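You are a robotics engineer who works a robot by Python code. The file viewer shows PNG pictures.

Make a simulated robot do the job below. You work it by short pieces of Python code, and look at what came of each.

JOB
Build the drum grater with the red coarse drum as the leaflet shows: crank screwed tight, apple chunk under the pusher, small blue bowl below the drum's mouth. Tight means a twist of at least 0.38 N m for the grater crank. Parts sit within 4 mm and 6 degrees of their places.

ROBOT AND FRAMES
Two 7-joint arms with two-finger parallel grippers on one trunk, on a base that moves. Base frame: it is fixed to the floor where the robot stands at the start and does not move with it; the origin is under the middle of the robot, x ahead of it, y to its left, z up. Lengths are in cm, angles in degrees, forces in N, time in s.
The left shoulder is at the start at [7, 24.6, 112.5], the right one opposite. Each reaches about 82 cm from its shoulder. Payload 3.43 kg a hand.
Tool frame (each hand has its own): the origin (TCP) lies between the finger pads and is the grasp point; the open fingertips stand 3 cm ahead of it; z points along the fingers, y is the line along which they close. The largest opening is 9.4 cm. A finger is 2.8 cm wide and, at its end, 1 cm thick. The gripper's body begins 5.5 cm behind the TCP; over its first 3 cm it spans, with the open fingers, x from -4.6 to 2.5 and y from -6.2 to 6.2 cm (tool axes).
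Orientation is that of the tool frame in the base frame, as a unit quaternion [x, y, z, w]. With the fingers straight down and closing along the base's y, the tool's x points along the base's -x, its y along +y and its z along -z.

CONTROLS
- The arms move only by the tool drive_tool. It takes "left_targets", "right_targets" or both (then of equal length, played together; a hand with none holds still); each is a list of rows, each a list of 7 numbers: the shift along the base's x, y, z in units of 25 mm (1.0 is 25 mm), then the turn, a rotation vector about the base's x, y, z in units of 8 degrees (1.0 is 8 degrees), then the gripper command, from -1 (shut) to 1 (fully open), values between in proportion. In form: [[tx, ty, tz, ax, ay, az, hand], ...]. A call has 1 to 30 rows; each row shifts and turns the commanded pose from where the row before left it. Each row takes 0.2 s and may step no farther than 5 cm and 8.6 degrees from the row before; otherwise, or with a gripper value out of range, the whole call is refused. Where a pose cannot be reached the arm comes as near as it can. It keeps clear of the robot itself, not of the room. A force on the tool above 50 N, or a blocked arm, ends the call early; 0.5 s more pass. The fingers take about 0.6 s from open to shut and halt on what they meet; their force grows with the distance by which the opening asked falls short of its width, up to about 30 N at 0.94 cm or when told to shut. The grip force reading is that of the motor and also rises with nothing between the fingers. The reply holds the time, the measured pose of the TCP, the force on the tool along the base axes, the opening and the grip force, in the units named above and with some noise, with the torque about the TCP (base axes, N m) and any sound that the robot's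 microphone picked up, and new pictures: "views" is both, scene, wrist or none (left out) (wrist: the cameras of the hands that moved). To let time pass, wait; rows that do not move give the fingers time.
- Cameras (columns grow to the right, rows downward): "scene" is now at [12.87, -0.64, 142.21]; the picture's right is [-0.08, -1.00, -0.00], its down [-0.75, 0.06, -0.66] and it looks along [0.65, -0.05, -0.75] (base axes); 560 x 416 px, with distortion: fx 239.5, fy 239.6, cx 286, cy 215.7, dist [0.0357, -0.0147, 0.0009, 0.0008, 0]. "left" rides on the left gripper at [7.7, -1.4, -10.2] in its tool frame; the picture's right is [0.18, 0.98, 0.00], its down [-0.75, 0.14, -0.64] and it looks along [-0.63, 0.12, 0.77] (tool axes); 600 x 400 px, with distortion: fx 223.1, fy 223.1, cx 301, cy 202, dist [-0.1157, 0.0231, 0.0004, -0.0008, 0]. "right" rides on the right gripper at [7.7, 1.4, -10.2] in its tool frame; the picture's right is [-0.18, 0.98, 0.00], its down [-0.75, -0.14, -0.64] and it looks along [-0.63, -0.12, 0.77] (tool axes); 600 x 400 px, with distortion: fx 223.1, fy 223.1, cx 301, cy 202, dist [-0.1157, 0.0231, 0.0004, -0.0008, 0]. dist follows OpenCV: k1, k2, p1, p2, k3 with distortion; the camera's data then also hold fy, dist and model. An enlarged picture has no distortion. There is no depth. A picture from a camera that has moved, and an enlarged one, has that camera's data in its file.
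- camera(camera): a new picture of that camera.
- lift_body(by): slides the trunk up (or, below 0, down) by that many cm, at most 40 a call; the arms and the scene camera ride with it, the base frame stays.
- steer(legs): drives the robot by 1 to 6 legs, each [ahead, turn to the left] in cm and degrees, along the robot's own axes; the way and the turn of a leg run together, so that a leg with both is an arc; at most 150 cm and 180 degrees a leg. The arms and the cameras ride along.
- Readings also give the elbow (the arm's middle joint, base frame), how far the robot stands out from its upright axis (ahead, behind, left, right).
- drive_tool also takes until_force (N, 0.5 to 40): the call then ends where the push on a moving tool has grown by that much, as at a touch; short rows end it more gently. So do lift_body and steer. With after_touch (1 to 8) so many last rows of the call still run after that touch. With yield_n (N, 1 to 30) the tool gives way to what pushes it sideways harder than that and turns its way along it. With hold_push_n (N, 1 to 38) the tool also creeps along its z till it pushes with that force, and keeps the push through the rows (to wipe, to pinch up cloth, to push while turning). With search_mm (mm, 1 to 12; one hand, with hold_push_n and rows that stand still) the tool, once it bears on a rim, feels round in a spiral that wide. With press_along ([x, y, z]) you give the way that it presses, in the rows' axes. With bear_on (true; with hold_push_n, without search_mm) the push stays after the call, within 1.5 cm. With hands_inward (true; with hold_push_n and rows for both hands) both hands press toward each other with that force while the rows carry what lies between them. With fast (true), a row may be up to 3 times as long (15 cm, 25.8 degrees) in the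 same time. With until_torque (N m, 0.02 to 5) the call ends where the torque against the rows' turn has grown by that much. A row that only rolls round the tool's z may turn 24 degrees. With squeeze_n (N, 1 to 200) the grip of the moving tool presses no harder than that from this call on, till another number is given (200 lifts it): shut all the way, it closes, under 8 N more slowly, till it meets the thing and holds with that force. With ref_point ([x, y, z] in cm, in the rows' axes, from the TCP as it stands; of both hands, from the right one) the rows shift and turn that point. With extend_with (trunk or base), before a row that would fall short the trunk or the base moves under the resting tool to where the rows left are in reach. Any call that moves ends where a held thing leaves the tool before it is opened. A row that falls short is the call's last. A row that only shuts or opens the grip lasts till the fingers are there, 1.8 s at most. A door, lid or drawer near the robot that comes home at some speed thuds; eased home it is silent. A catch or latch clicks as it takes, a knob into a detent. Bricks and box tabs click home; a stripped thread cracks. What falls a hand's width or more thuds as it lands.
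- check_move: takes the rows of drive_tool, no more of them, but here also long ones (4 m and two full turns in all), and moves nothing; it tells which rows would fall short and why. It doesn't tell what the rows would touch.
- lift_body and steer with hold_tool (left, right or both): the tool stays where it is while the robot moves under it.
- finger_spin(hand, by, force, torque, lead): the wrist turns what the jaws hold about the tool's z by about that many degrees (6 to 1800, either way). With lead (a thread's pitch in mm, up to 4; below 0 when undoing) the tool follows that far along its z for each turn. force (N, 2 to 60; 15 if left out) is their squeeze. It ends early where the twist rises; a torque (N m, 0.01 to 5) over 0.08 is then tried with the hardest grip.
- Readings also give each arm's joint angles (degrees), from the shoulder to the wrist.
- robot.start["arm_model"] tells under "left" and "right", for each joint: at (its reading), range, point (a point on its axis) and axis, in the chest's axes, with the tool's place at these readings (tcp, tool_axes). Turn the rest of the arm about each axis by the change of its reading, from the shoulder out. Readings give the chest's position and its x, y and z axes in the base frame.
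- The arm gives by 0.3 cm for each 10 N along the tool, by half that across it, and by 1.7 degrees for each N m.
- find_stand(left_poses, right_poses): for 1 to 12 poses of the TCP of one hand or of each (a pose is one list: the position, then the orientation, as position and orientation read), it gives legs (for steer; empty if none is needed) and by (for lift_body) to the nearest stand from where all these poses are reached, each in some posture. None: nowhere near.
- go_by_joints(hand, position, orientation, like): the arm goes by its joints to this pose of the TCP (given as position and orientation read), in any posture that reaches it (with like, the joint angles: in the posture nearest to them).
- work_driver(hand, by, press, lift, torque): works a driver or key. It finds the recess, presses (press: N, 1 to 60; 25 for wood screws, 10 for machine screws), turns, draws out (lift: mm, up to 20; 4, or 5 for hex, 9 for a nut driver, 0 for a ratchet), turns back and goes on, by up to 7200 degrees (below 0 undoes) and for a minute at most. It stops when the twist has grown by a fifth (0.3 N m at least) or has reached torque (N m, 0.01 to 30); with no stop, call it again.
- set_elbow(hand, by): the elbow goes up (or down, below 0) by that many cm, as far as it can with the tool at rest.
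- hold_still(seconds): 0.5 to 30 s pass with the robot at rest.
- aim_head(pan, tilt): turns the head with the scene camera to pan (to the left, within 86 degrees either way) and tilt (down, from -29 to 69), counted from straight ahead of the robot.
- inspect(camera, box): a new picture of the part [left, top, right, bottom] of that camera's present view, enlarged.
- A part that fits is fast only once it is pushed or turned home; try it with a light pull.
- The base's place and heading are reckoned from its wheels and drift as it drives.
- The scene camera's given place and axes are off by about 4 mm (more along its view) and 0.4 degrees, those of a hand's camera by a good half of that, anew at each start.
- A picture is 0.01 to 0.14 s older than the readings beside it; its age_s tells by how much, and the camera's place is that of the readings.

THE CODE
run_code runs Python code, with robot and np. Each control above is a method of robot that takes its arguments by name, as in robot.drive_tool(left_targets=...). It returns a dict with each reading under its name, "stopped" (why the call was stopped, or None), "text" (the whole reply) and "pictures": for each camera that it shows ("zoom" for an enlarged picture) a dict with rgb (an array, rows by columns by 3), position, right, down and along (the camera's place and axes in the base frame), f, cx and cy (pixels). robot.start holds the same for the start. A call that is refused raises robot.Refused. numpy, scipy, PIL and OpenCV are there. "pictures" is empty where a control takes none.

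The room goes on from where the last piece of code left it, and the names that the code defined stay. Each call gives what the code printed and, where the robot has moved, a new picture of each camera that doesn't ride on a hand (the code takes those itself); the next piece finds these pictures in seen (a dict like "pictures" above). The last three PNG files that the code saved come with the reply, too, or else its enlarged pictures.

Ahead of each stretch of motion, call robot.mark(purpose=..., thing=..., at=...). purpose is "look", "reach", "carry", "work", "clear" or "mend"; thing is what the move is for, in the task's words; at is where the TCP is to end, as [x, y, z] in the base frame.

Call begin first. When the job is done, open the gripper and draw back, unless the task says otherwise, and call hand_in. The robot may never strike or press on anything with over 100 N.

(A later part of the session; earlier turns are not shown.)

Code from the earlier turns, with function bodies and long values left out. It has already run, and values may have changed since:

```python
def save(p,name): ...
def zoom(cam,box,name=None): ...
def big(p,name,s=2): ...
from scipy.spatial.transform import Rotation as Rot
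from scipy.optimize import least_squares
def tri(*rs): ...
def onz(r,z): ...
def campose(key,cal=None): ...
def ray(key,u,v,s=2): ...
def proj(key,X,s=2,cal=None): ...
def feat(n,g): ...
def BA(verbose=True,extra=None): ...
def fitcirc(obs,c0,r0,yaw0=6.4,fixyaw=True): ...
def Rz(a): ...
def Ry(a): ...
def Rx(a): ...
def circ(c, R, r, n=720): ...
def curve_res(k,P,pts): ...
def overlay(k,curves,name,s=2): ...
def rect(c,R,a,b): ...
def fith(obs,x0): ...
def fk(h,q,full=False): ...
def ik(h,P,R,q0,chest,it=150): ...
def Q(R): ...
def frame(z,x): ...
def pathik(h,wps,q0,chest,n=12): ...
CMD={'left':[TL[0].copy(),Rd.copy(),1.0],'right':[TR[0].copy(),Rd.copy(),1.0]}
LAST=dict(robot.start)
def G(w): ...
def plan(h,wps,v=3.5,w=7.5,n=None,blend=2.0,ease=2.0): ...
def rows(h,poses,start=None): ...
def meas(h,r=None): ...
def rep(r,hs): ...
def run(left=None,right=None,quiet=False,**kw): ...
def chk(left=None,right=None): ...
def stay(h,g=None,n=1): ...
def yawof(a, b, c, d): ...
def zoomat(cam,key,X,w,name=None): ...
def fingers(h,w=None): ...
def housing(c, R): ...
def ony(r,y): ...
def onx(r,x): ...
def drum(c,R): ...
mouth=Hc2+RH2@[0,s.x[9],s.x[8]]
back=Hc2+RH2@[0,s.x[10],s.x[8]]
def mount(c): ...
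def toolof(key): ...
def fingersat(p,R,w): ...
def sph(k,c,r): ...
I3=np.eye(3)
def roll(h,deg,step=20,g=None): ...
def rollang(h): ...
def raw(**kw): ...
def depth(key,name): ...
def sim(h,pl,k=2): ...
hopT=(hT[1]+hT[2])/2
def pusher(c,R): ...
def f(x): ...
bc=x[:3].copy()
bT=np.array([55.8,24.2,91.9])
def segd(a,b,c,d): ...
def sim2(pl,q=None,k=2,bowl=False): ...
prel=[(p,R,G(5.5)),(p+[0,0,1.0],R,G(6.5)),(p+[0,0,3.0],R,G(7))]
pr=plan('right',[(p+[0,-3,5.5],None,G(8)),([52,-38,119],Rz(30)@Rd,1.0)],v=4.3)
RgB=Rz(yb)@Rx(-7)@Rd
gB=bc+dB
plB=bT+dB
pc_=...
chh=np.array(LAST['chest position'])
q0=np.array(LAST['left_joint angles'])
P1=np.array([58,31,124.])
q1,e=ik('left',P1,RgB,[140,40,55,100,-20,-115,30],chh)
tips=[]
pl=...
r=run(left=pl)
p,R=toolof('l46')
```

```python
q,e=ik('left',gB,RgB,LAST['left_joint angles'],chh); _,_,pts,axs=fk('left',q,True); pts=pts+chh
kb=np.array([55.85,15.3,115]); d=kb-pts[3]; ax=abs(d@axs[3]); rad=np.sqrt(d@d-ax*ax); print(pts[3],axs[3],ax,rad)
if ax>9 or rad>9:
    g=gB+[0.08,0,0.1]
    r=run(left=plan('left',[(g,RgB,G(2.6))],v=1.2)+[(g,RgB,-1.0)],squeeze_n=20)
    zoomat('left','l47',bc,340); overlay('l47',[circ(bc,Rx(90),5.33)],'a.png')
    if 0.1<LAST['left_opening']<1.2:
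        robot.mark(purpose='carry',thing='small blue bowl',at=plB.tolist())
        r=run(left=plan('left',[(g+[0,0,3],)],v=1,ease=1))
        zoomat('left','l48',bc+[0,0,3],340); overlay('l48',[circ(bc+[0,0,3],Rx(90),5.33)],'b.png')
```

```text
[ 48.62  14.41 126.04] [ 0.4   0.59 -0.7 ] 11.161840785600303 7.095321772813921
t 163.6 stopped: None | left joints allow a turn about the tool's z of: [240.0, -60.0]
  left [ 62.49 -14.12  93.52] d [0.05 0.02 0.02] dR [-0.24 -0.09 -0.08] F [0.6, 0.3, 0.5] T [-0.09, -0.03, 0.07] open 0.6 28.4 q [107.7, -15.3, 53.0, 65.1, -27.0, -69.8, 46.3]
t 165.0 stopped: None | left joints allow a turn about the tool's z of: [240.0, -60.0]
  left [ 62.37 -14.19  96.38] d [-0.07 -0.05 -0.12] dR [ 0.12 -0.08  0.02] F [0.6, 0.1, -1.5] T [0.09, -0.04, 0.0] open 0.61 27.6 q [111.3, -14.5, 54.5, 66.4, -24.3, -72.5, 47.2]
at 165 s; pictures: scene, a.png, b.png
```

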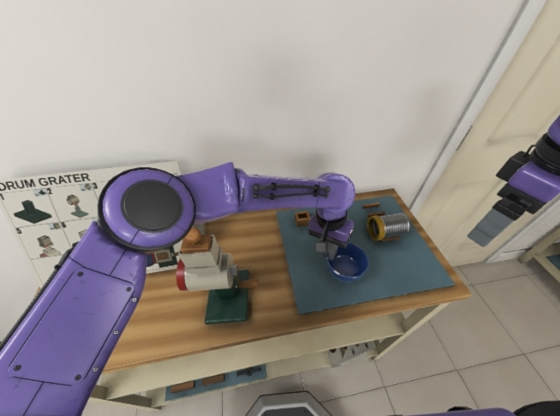

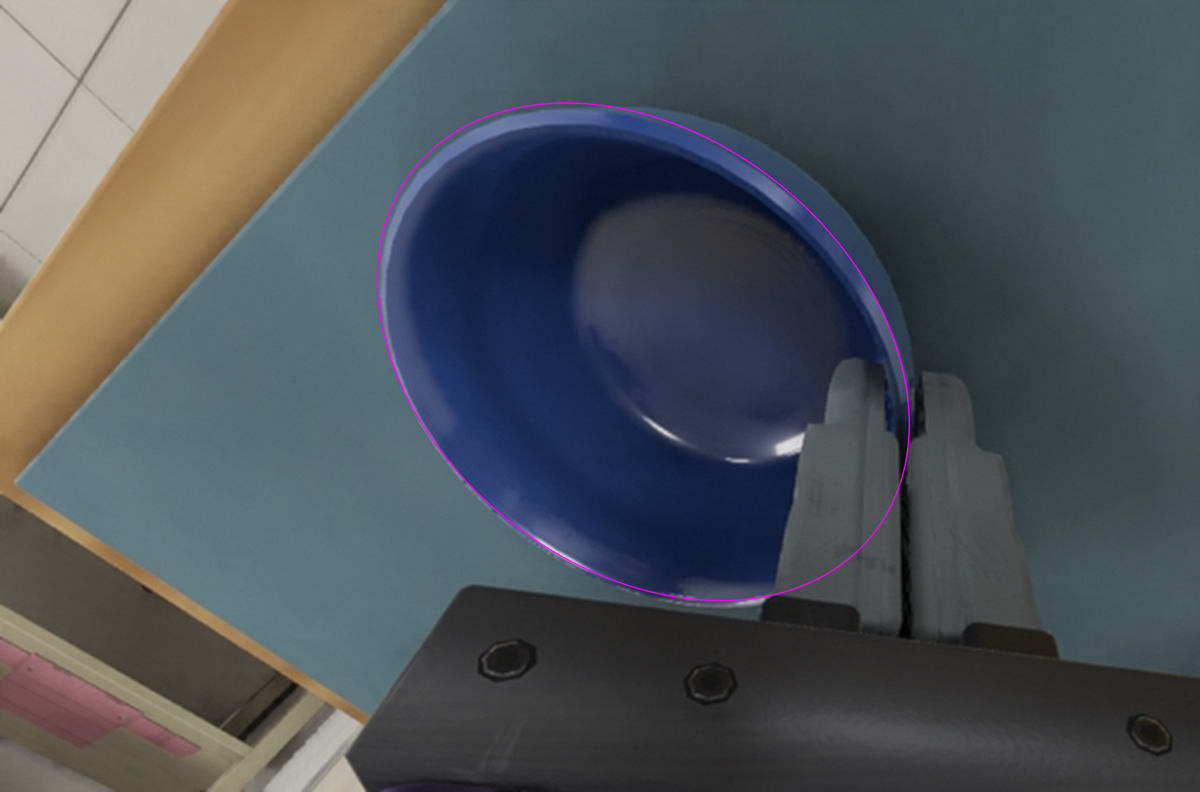

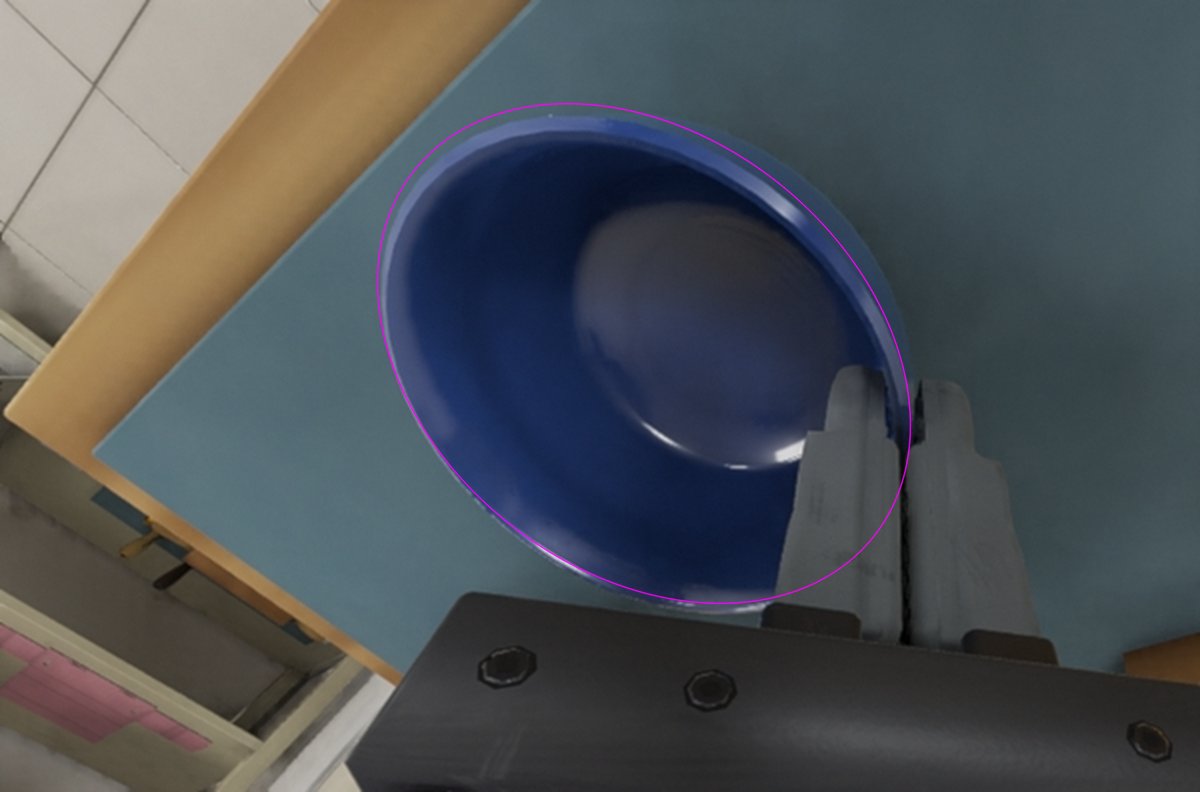

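```python
p=CMD['left'][0]
pc_=plan('left',[(p+[-1,1,3],None,None,2.2),([47.2,3,111],),([46.8,26,111],),(plB+[-4,7,9],),(plB+[0,3.5,1.8],None,None,2.2),(plB+[0,0,1.0],None,None,1.2)],v=3.6)
q=sim2(pc_,bowl=True); c=chk(left=pc_)
if 'every row is in reach' in c['text']:
    r=run(left=pc_)
    cur=[circ(bT+[0,0,0.9],Rx(90),5.33),rect(np.array([55.78,13.45,87.3]),I3,14.1,10.6)]
    zoomat('left','l49',bT+[0,-2,0],380); overlay('l49',cur,'a.png')
    zoomat('scene','s49',bT+[0,-5,0],110); overlay('s49',cur,'b.png')
```

```text
[ 61.7 -13.4  98.5] wr [ 63. -12. 117.] el [ 48.  16. 129.] [115. -12.  56.  70. -23. -73.  48.] 0.0 clear fore 13.9 tool 27.9 cam 24.0 [ 58.8 -17.7  97.4]
[ 58.3  -9.6 102. ] wr [ 60.  -8. 121.] el [ 47.  21. 134.] [124.  -3.  57.  87. -24. -70.  51.] 0.0 clear fore 15.9 tool 23.8 cam 20.7 [ 55.3 -13.8 101. ]
[ 54.1  -4.8 105.4] wr [ 55.  -3. 124.] el [ 45.  26. 138.] [133.   7.  58. 104. -24. -68.  54.] 0.0 clear fore 17.2 tool 19.1 cam 18.1 [ 51.1  -9.1 104.4]
[ 50.    0.  108.7] wr [ 51.   2. 128.] el [ 41.  31. 141.] [142.  18.  59. 117. -22. -70.  56.] 0.0 clear fore 18.5 tool 15.6 cam 17.9 [ 47.1  -4.2 107.7]
[ 47.6   5.8 110.6] wr [ 49.   8. 130.] el [ 37.  37. 141.] [148.  31.  56. 128. -20. -74.  56.] 0.0 clear fore 18.2 tool 12.0 cam 18.1 [ 44.6   1.6 109.6]
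[ 47.   12.8 111. ] wr [ 48.  15. 130.] el [ 34.  44. 138.] [154.  46.  49. 135. -22. -82.  53.] 0.0 clear fore 17.1 tool 8.8 cam 18.3 [ 44.    8.5 110. ]
[ 46.9  19.9 111. ] wr [ 48.  22. 130.] el [ 29.  49. 133.] [163.  62.  38. 138. -24. -94.  52.] 0.0 clear fore 18.3 tool 10.0 cam 20.5 [ 43.9  15.7 109.9]
[ 48.1  26.2 109.6] wr [ 49.  28. 128.] el [ 26.  52. 126.] [ 169.   77.   28.  137.  -28. -109.   52.] 0.0 clear fore 20.0 tool 13.3 cam 22.9 [ 45.1  22.  108.5]
[ 51.1  31.2 106.1] wr [ 52.  33. 125.] el [ 26.  53. 122.] [ 167.   85.   23.  130.  -36. -114.   45.] 0.0 clear fore 20.9 tool 16.3 cam 24.2 [ 48.2  26.9 105. ]
[ 54.4  34.  102. ] wr [ 56.  36. 121.] el [ 27.  53. 123.] [ 158.   81.   22.  123.  -44. -103.   32.] 0.0 clear fore 21.5 tool 18.4 cam 25.1 [ 51.4  29.7 101. ]
[56.8 33.7 98.3] wr [ 58.  36. 117.] el [ 30.  52. 126.] [146.  73.  24. 118. -49. -88.  24.] 0.0 clear fore 20.6 tool 18.1 cam 24.1 [53.8 29.4 97.3]
[58.4 31.9 95.3] wr [ 60.  34. 114.] el [ 34.  50. 127.] [136.  65.  28. 115. -51. -78.  21.] 0.0 clear fore 18.9 tool 16.6 cam 21.9 [55.4 27.6 94.3]
[58.8 29.6 94.2] wr [ 60.  32. 113.] el [ 36.  49. 128.] [132.  61.  30. 115. -52. -74.  23.] 0.0 clear fore 16.8 tool 14.6 cam 19.7 [55.8 25.4 93.2]
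[58.8 28.5 94. ] wr [ 60.  30. 113.] el [ 36.  48. 128.] [131.  59.  31. 115. -52. -72.  24.] 0.0 clear fore 15.7 tool 13.5 cam 18.6 [55.8 24.2 92.9]
28 rows: every row is in reach
t 171.0 stopped: None | left joints allow a turn about the tool's z of: [200.0, -230.0]
  left [58.73 28.59 93.93] d [-0.05  0.13 -0.02] dR [ 0.12 -0.08  0.02] F [0.3, 0.2, -2.1] T [0.08, -0.09, 0.0] open 0.61 27.0 q [126.3, 62.1, 36.8, 115.1, -54.2, -75.9, 26.8]
at 171 s; pictures: scene, a.png, b.png
```

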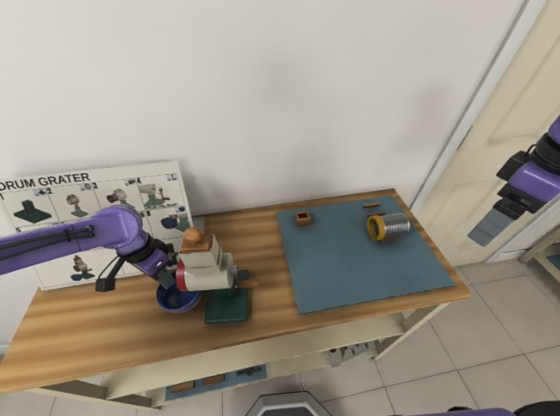

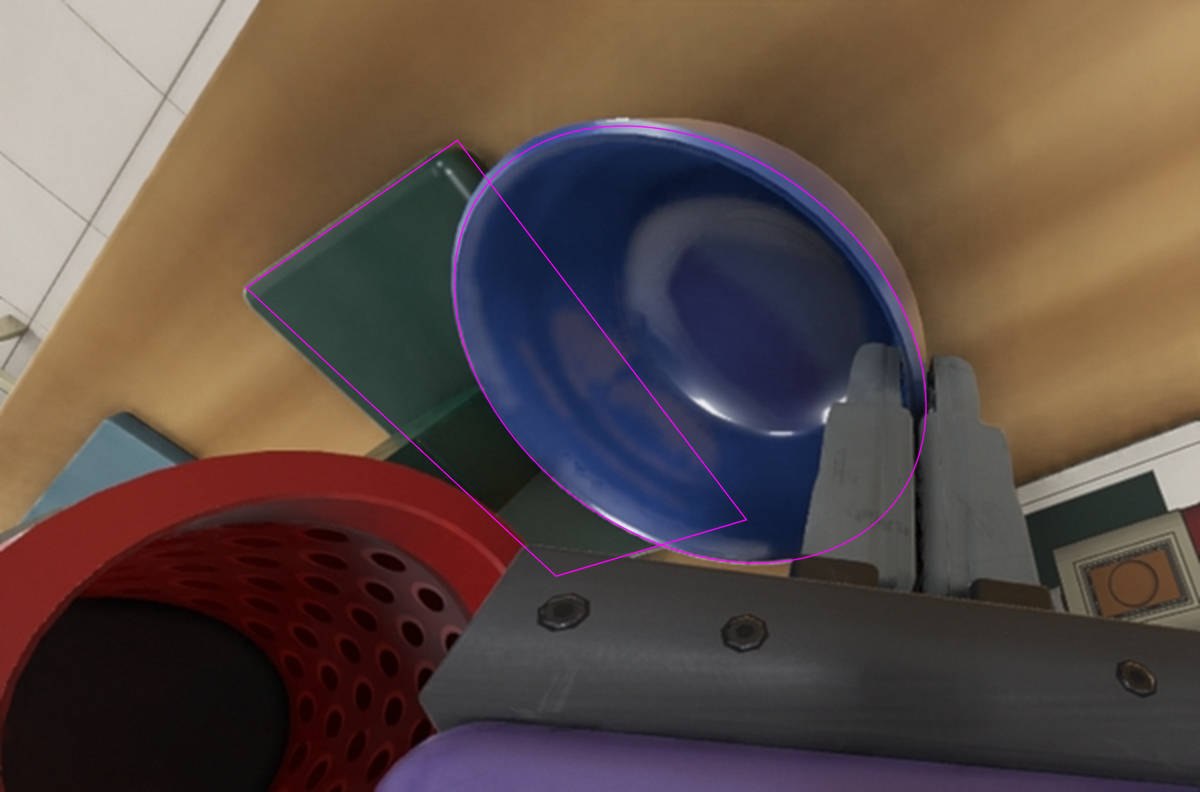

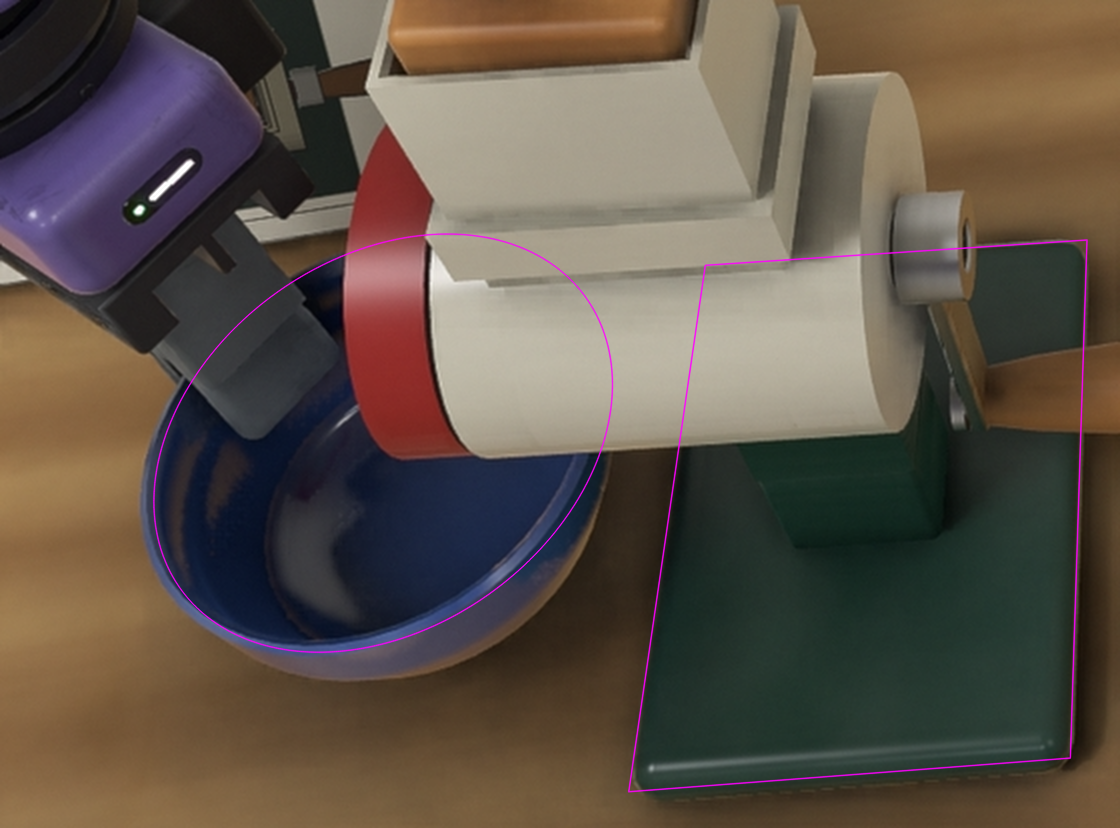

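```python
obs={'l49':[(453,280),(490,169),(620,117),(482,392),(560,483),(650,541),(760,565)],'s49':[(141,500),(160,420),(195,618),(330,654),(450,620),(560,527),(598,455),(310,268)]}
def f(x):
    P=circ(x[:3],Rot.from_rotvec(np.radians([x[3],x[4],0])).as_matrix()@Rx(90),5.37); return sum([curve_res(k,P,pts) for k,pts in obs.items()],[])
s=least_squares(f,np.r_[bT+[0,0,1],.1,.1],diff_step=1e-4); print(s.x,s.fun)
pe=[onz(ray('s49',*q),87.3) for q in [(660,600),(1080,500),(850,787),(1020,242)]]; print(pe)
tgt=np.array([55.76,24.27]); off=tgt-s.x[:2]; print(off)
if np.abs(off).max()<0.5:
    p0=CMD['left'][0]+[off[0],off[1],0]
    r=run(left=plan('left',[(p0+[0,0,-0.4],),(p0+[0,0,-1.7],)],v=0.2,ease=1),until_force=3.5); print(p0)
```

```text
[55.72 24.29 92.92  1.22 -0.43] [ 1.69  0.59  0.41 -2.09  0.41 -1.01 -1.02 -2.32 -0.41 -1.19  1.3  -0.32 -1.29 -0.66  2.98]
[array([53.38, 18.65, 87.3 ]), array([55.23,  8.1 , 87.3 ]), array([48.43, 13.43, 87.3 ]), array([62.89, 10.01, 87.3 ])]
[ 0.04 -0.02]
t 173.4 stopped: stopped in row 10 (left hand): the force on the tool changed by as much as was asked; the commanded pose now lies on the row's line, as far along as the tool got | left joints allow a turn about the tool's z of: [200.0, -240.0] | stopped in row 10 (left hand): the force on the tool changed by as much as was asked; the commanded pose now lies on the row's line, as far along as the tool got
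  left [58.85 28.49 92.55] d [0. 0. 0.] dR [0. 0. 0.] F [0.8, -0.4, -1.2] T [0.06, -0.03, 0.04] open 0.61 27.5 q [124.5, 61.2, 36.5, 114.1, -55.4, -73.6, 25.7]
[58.82 28.44 93.95]
at 173 s; pictures: scene
```

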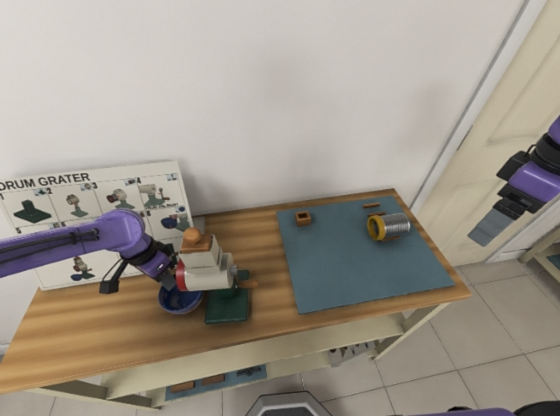

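```python
p,R,_=CMD['left']; endL=np.array([56,38,112.])
robot.mark(purpose='clear',thing='small blue bowl',at=endL.tolist())
r=run(left=[(p,R,G(2.6))],squeeze_n=200)
pl=plan('left',[(p-R[:,2]*5,None,G(2.6),1.6),(endL,None,G(7))],v=3.2)
r=run(left=pl)
cur=[circ(np.array([55.76,24.27,91.55]),Rx(90),5.37),rect(hopT,I3,4.3,6.03),circ(mouth+[0,1.6,0],I3,3.77),np.array([back+[0,-.7,0],back+[0,-.7,-7.4],back+[0,-5.8,-7.4]])]
zoomat('left','l50',[55.8,19,97],230); overlay('l50',cur,'a.png')
zoomat('scene','s50',[55.8,16,99],150); overlay('s50',cur,'b.png')
zoomat('right','r50',[55.8,14,101],230,'c.png')
```

```text
t 174.0 stopped: None | left_mean force: [0.04, 0.34, -0.73] | right_mean force: [-0.24, 0.01, -0.43] | left joints allow a turn about the tool's z of: [200.0, -240.0]
  left [58.71 28.41 92.66] d [-0.14 -0.08  0.11] dR [0. 0. 0.] F [-0.2, 0.4, 0.4] T [0.02, -0.01, -0.01] open 2.61 0.1 q [124.6, 61.3, 36.4, 114.4, -55.6, -73.5, 25.9]
t 176.7 stopped: None | left joints allow a turn about the tool's z of: [210.0, -130.0]
  left [ 55.96  38.03 112.08] d [-0.04  0.03  0.08] dR [0.04 0.12 0.1 ] F [0.8, 0.5, 0.2] T [0.05, 0.01, 0.02] open 6.85 0.1 q [152.6, 81.8, 42.8, 112.4, -24.9, -127.1, 40.0]
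at 177 s; pictures: scene, a.png, b.png, c.png
```

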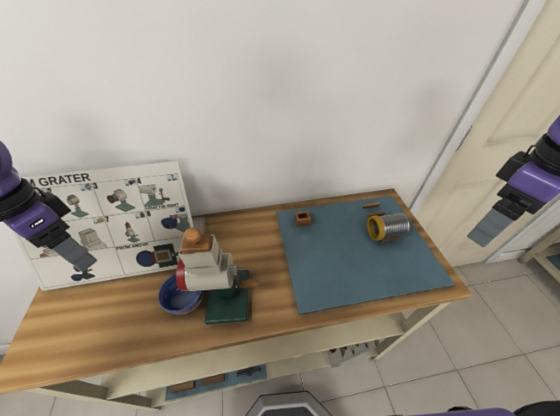

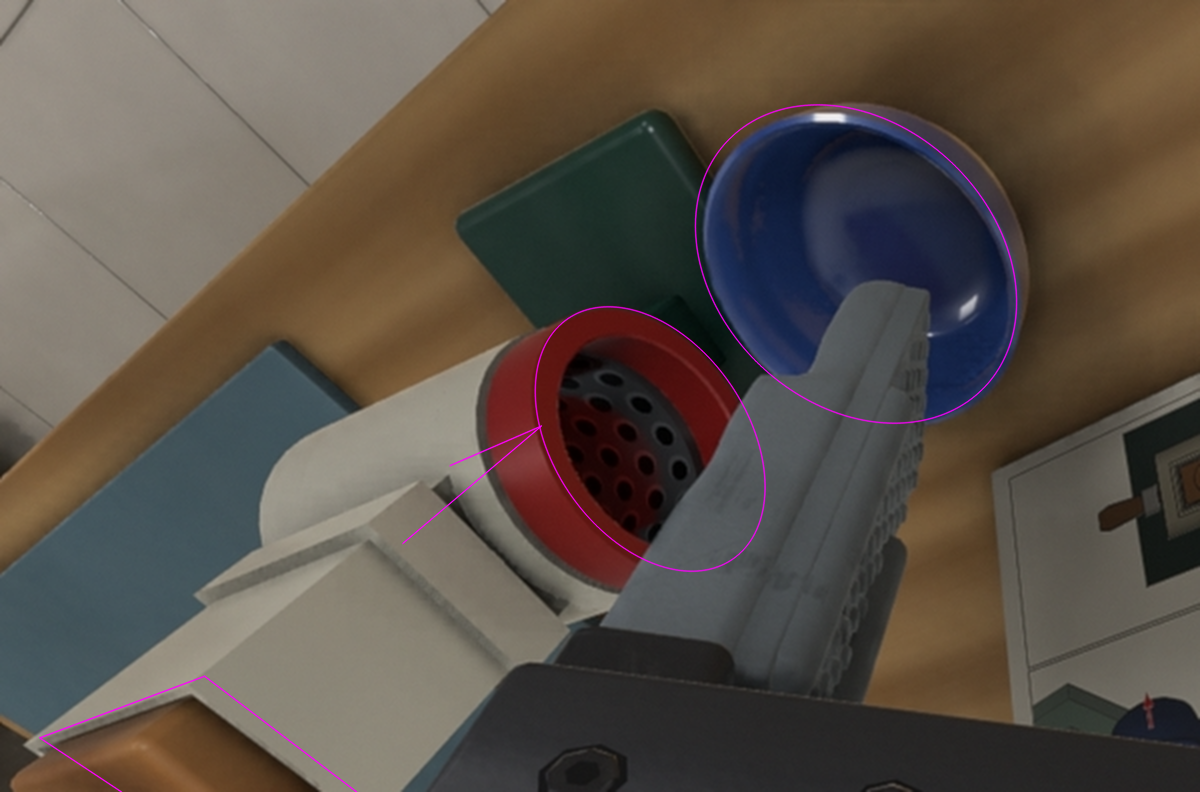

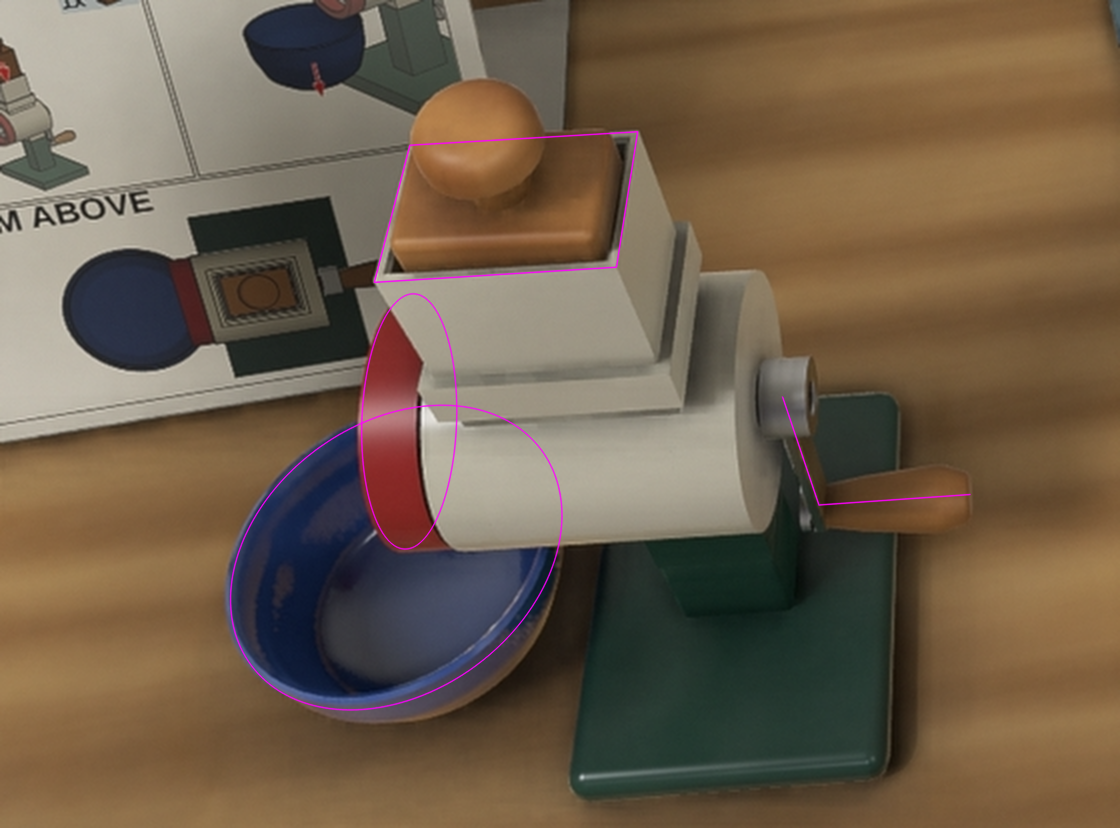

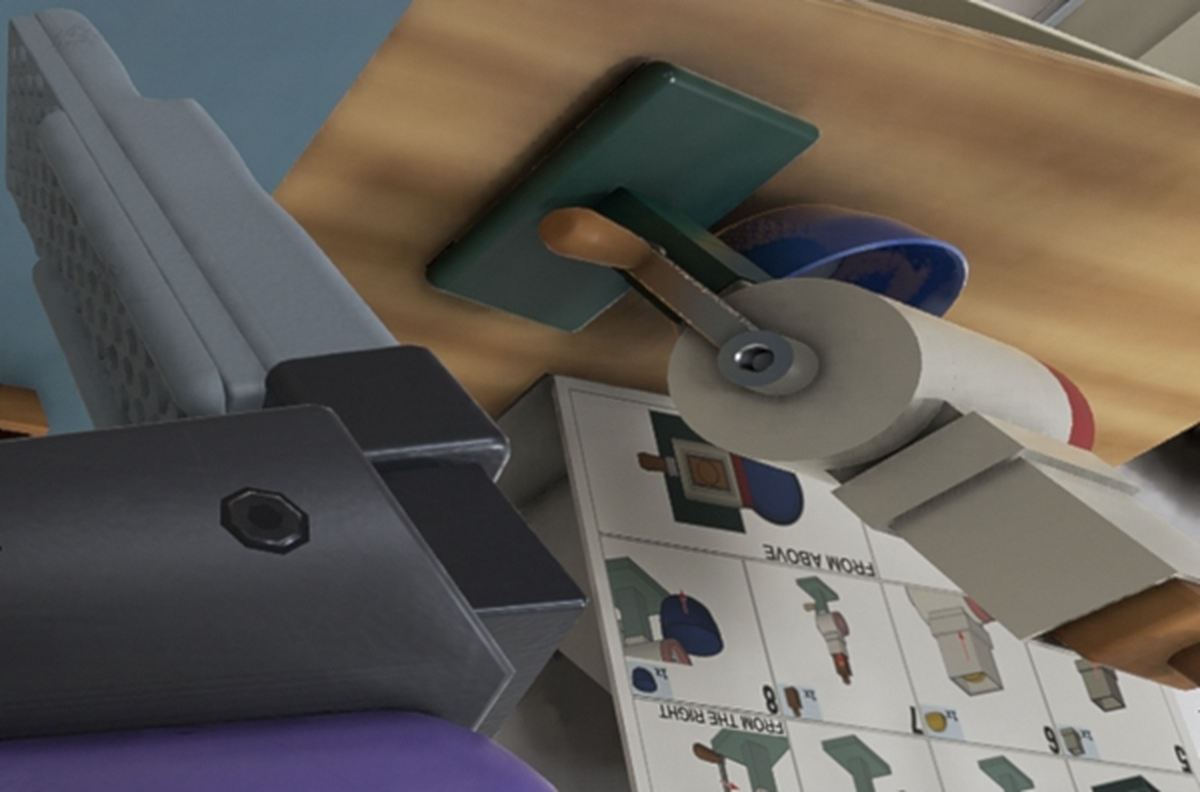

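```python
obs={'l50':[(703,230),(735,145),(825,110),(725,318),(990,395)],'s50':[(226,590),(260,490),(330,437),(265,680),(350,709),(480,660),(548,575)],'r50':[(967,270),(945,243),(950,305)]}
def f(x):
    P=circ(x[:3],Rx(90),5.37); return sum([curve_res(k,P,pts) for k,pts in obs.items()],[])
s=least_squares(f,[55.76,24.27,91.55],diff_step=1e-4); print(s.x,s.fun)
print([onz(ray('s50',*q),87.3) for q in [(586,640),(895,600),(730,783),(850,393)]],[onz(ray('l50',*q),87.3) for q in [(690,145),(550,163)]])
zoomat('scene','s51',[70,-25,88],230,'a.png')
```

```text
[55.93 24.41 91.48] [ 0.35  1.    2.37 -2.63 -4.23 -2.02 -6.43  1.85 -1.51 -3.95 -3.71 -3.8   0.09  0.53  1.27]
[array([53.9 , 18.79, 87.3 ]), array([54.54,  8.05, 87.3 ]), array([48.67, 13.33, 87.3 ]), array([62.9 , 10.03, 87.3 ])] [array([50.3 , 18.98, 87.3 ]), array([48.76, 13.56, 87.3 ])]
at 177 s; pictures: a.png
```

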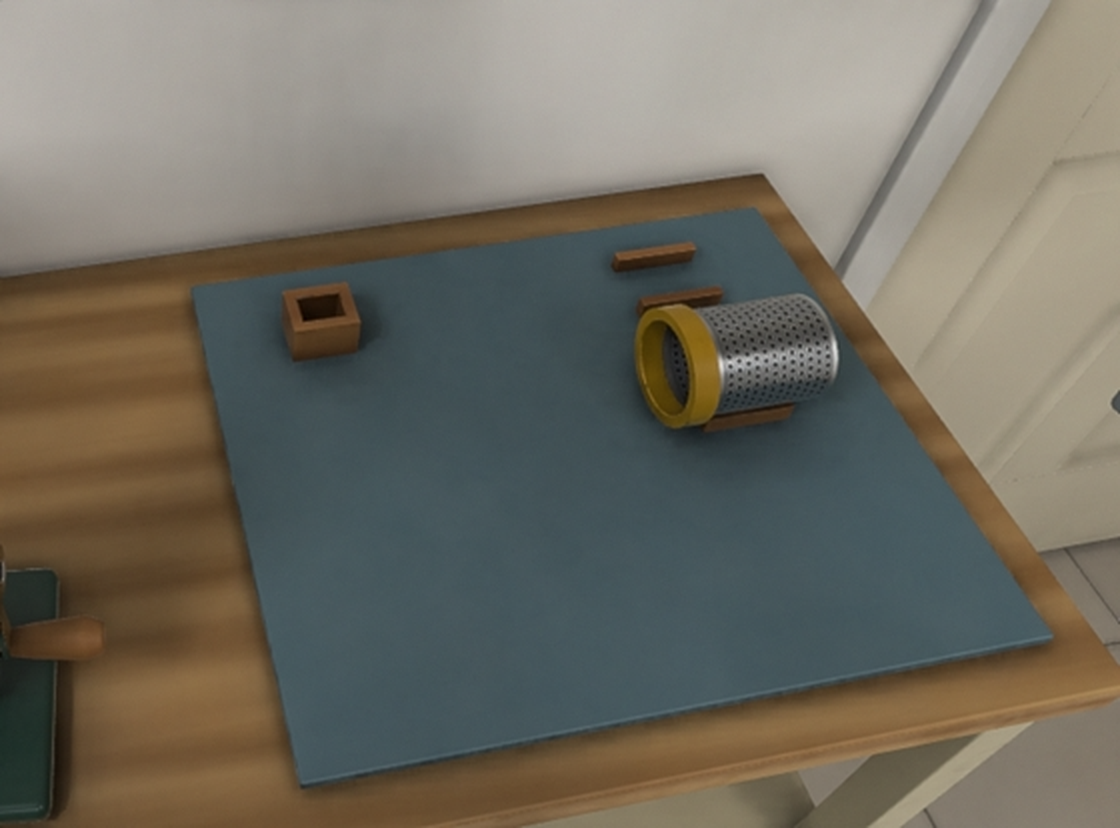

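Request:
hand_in()

```text
Handed in.
```

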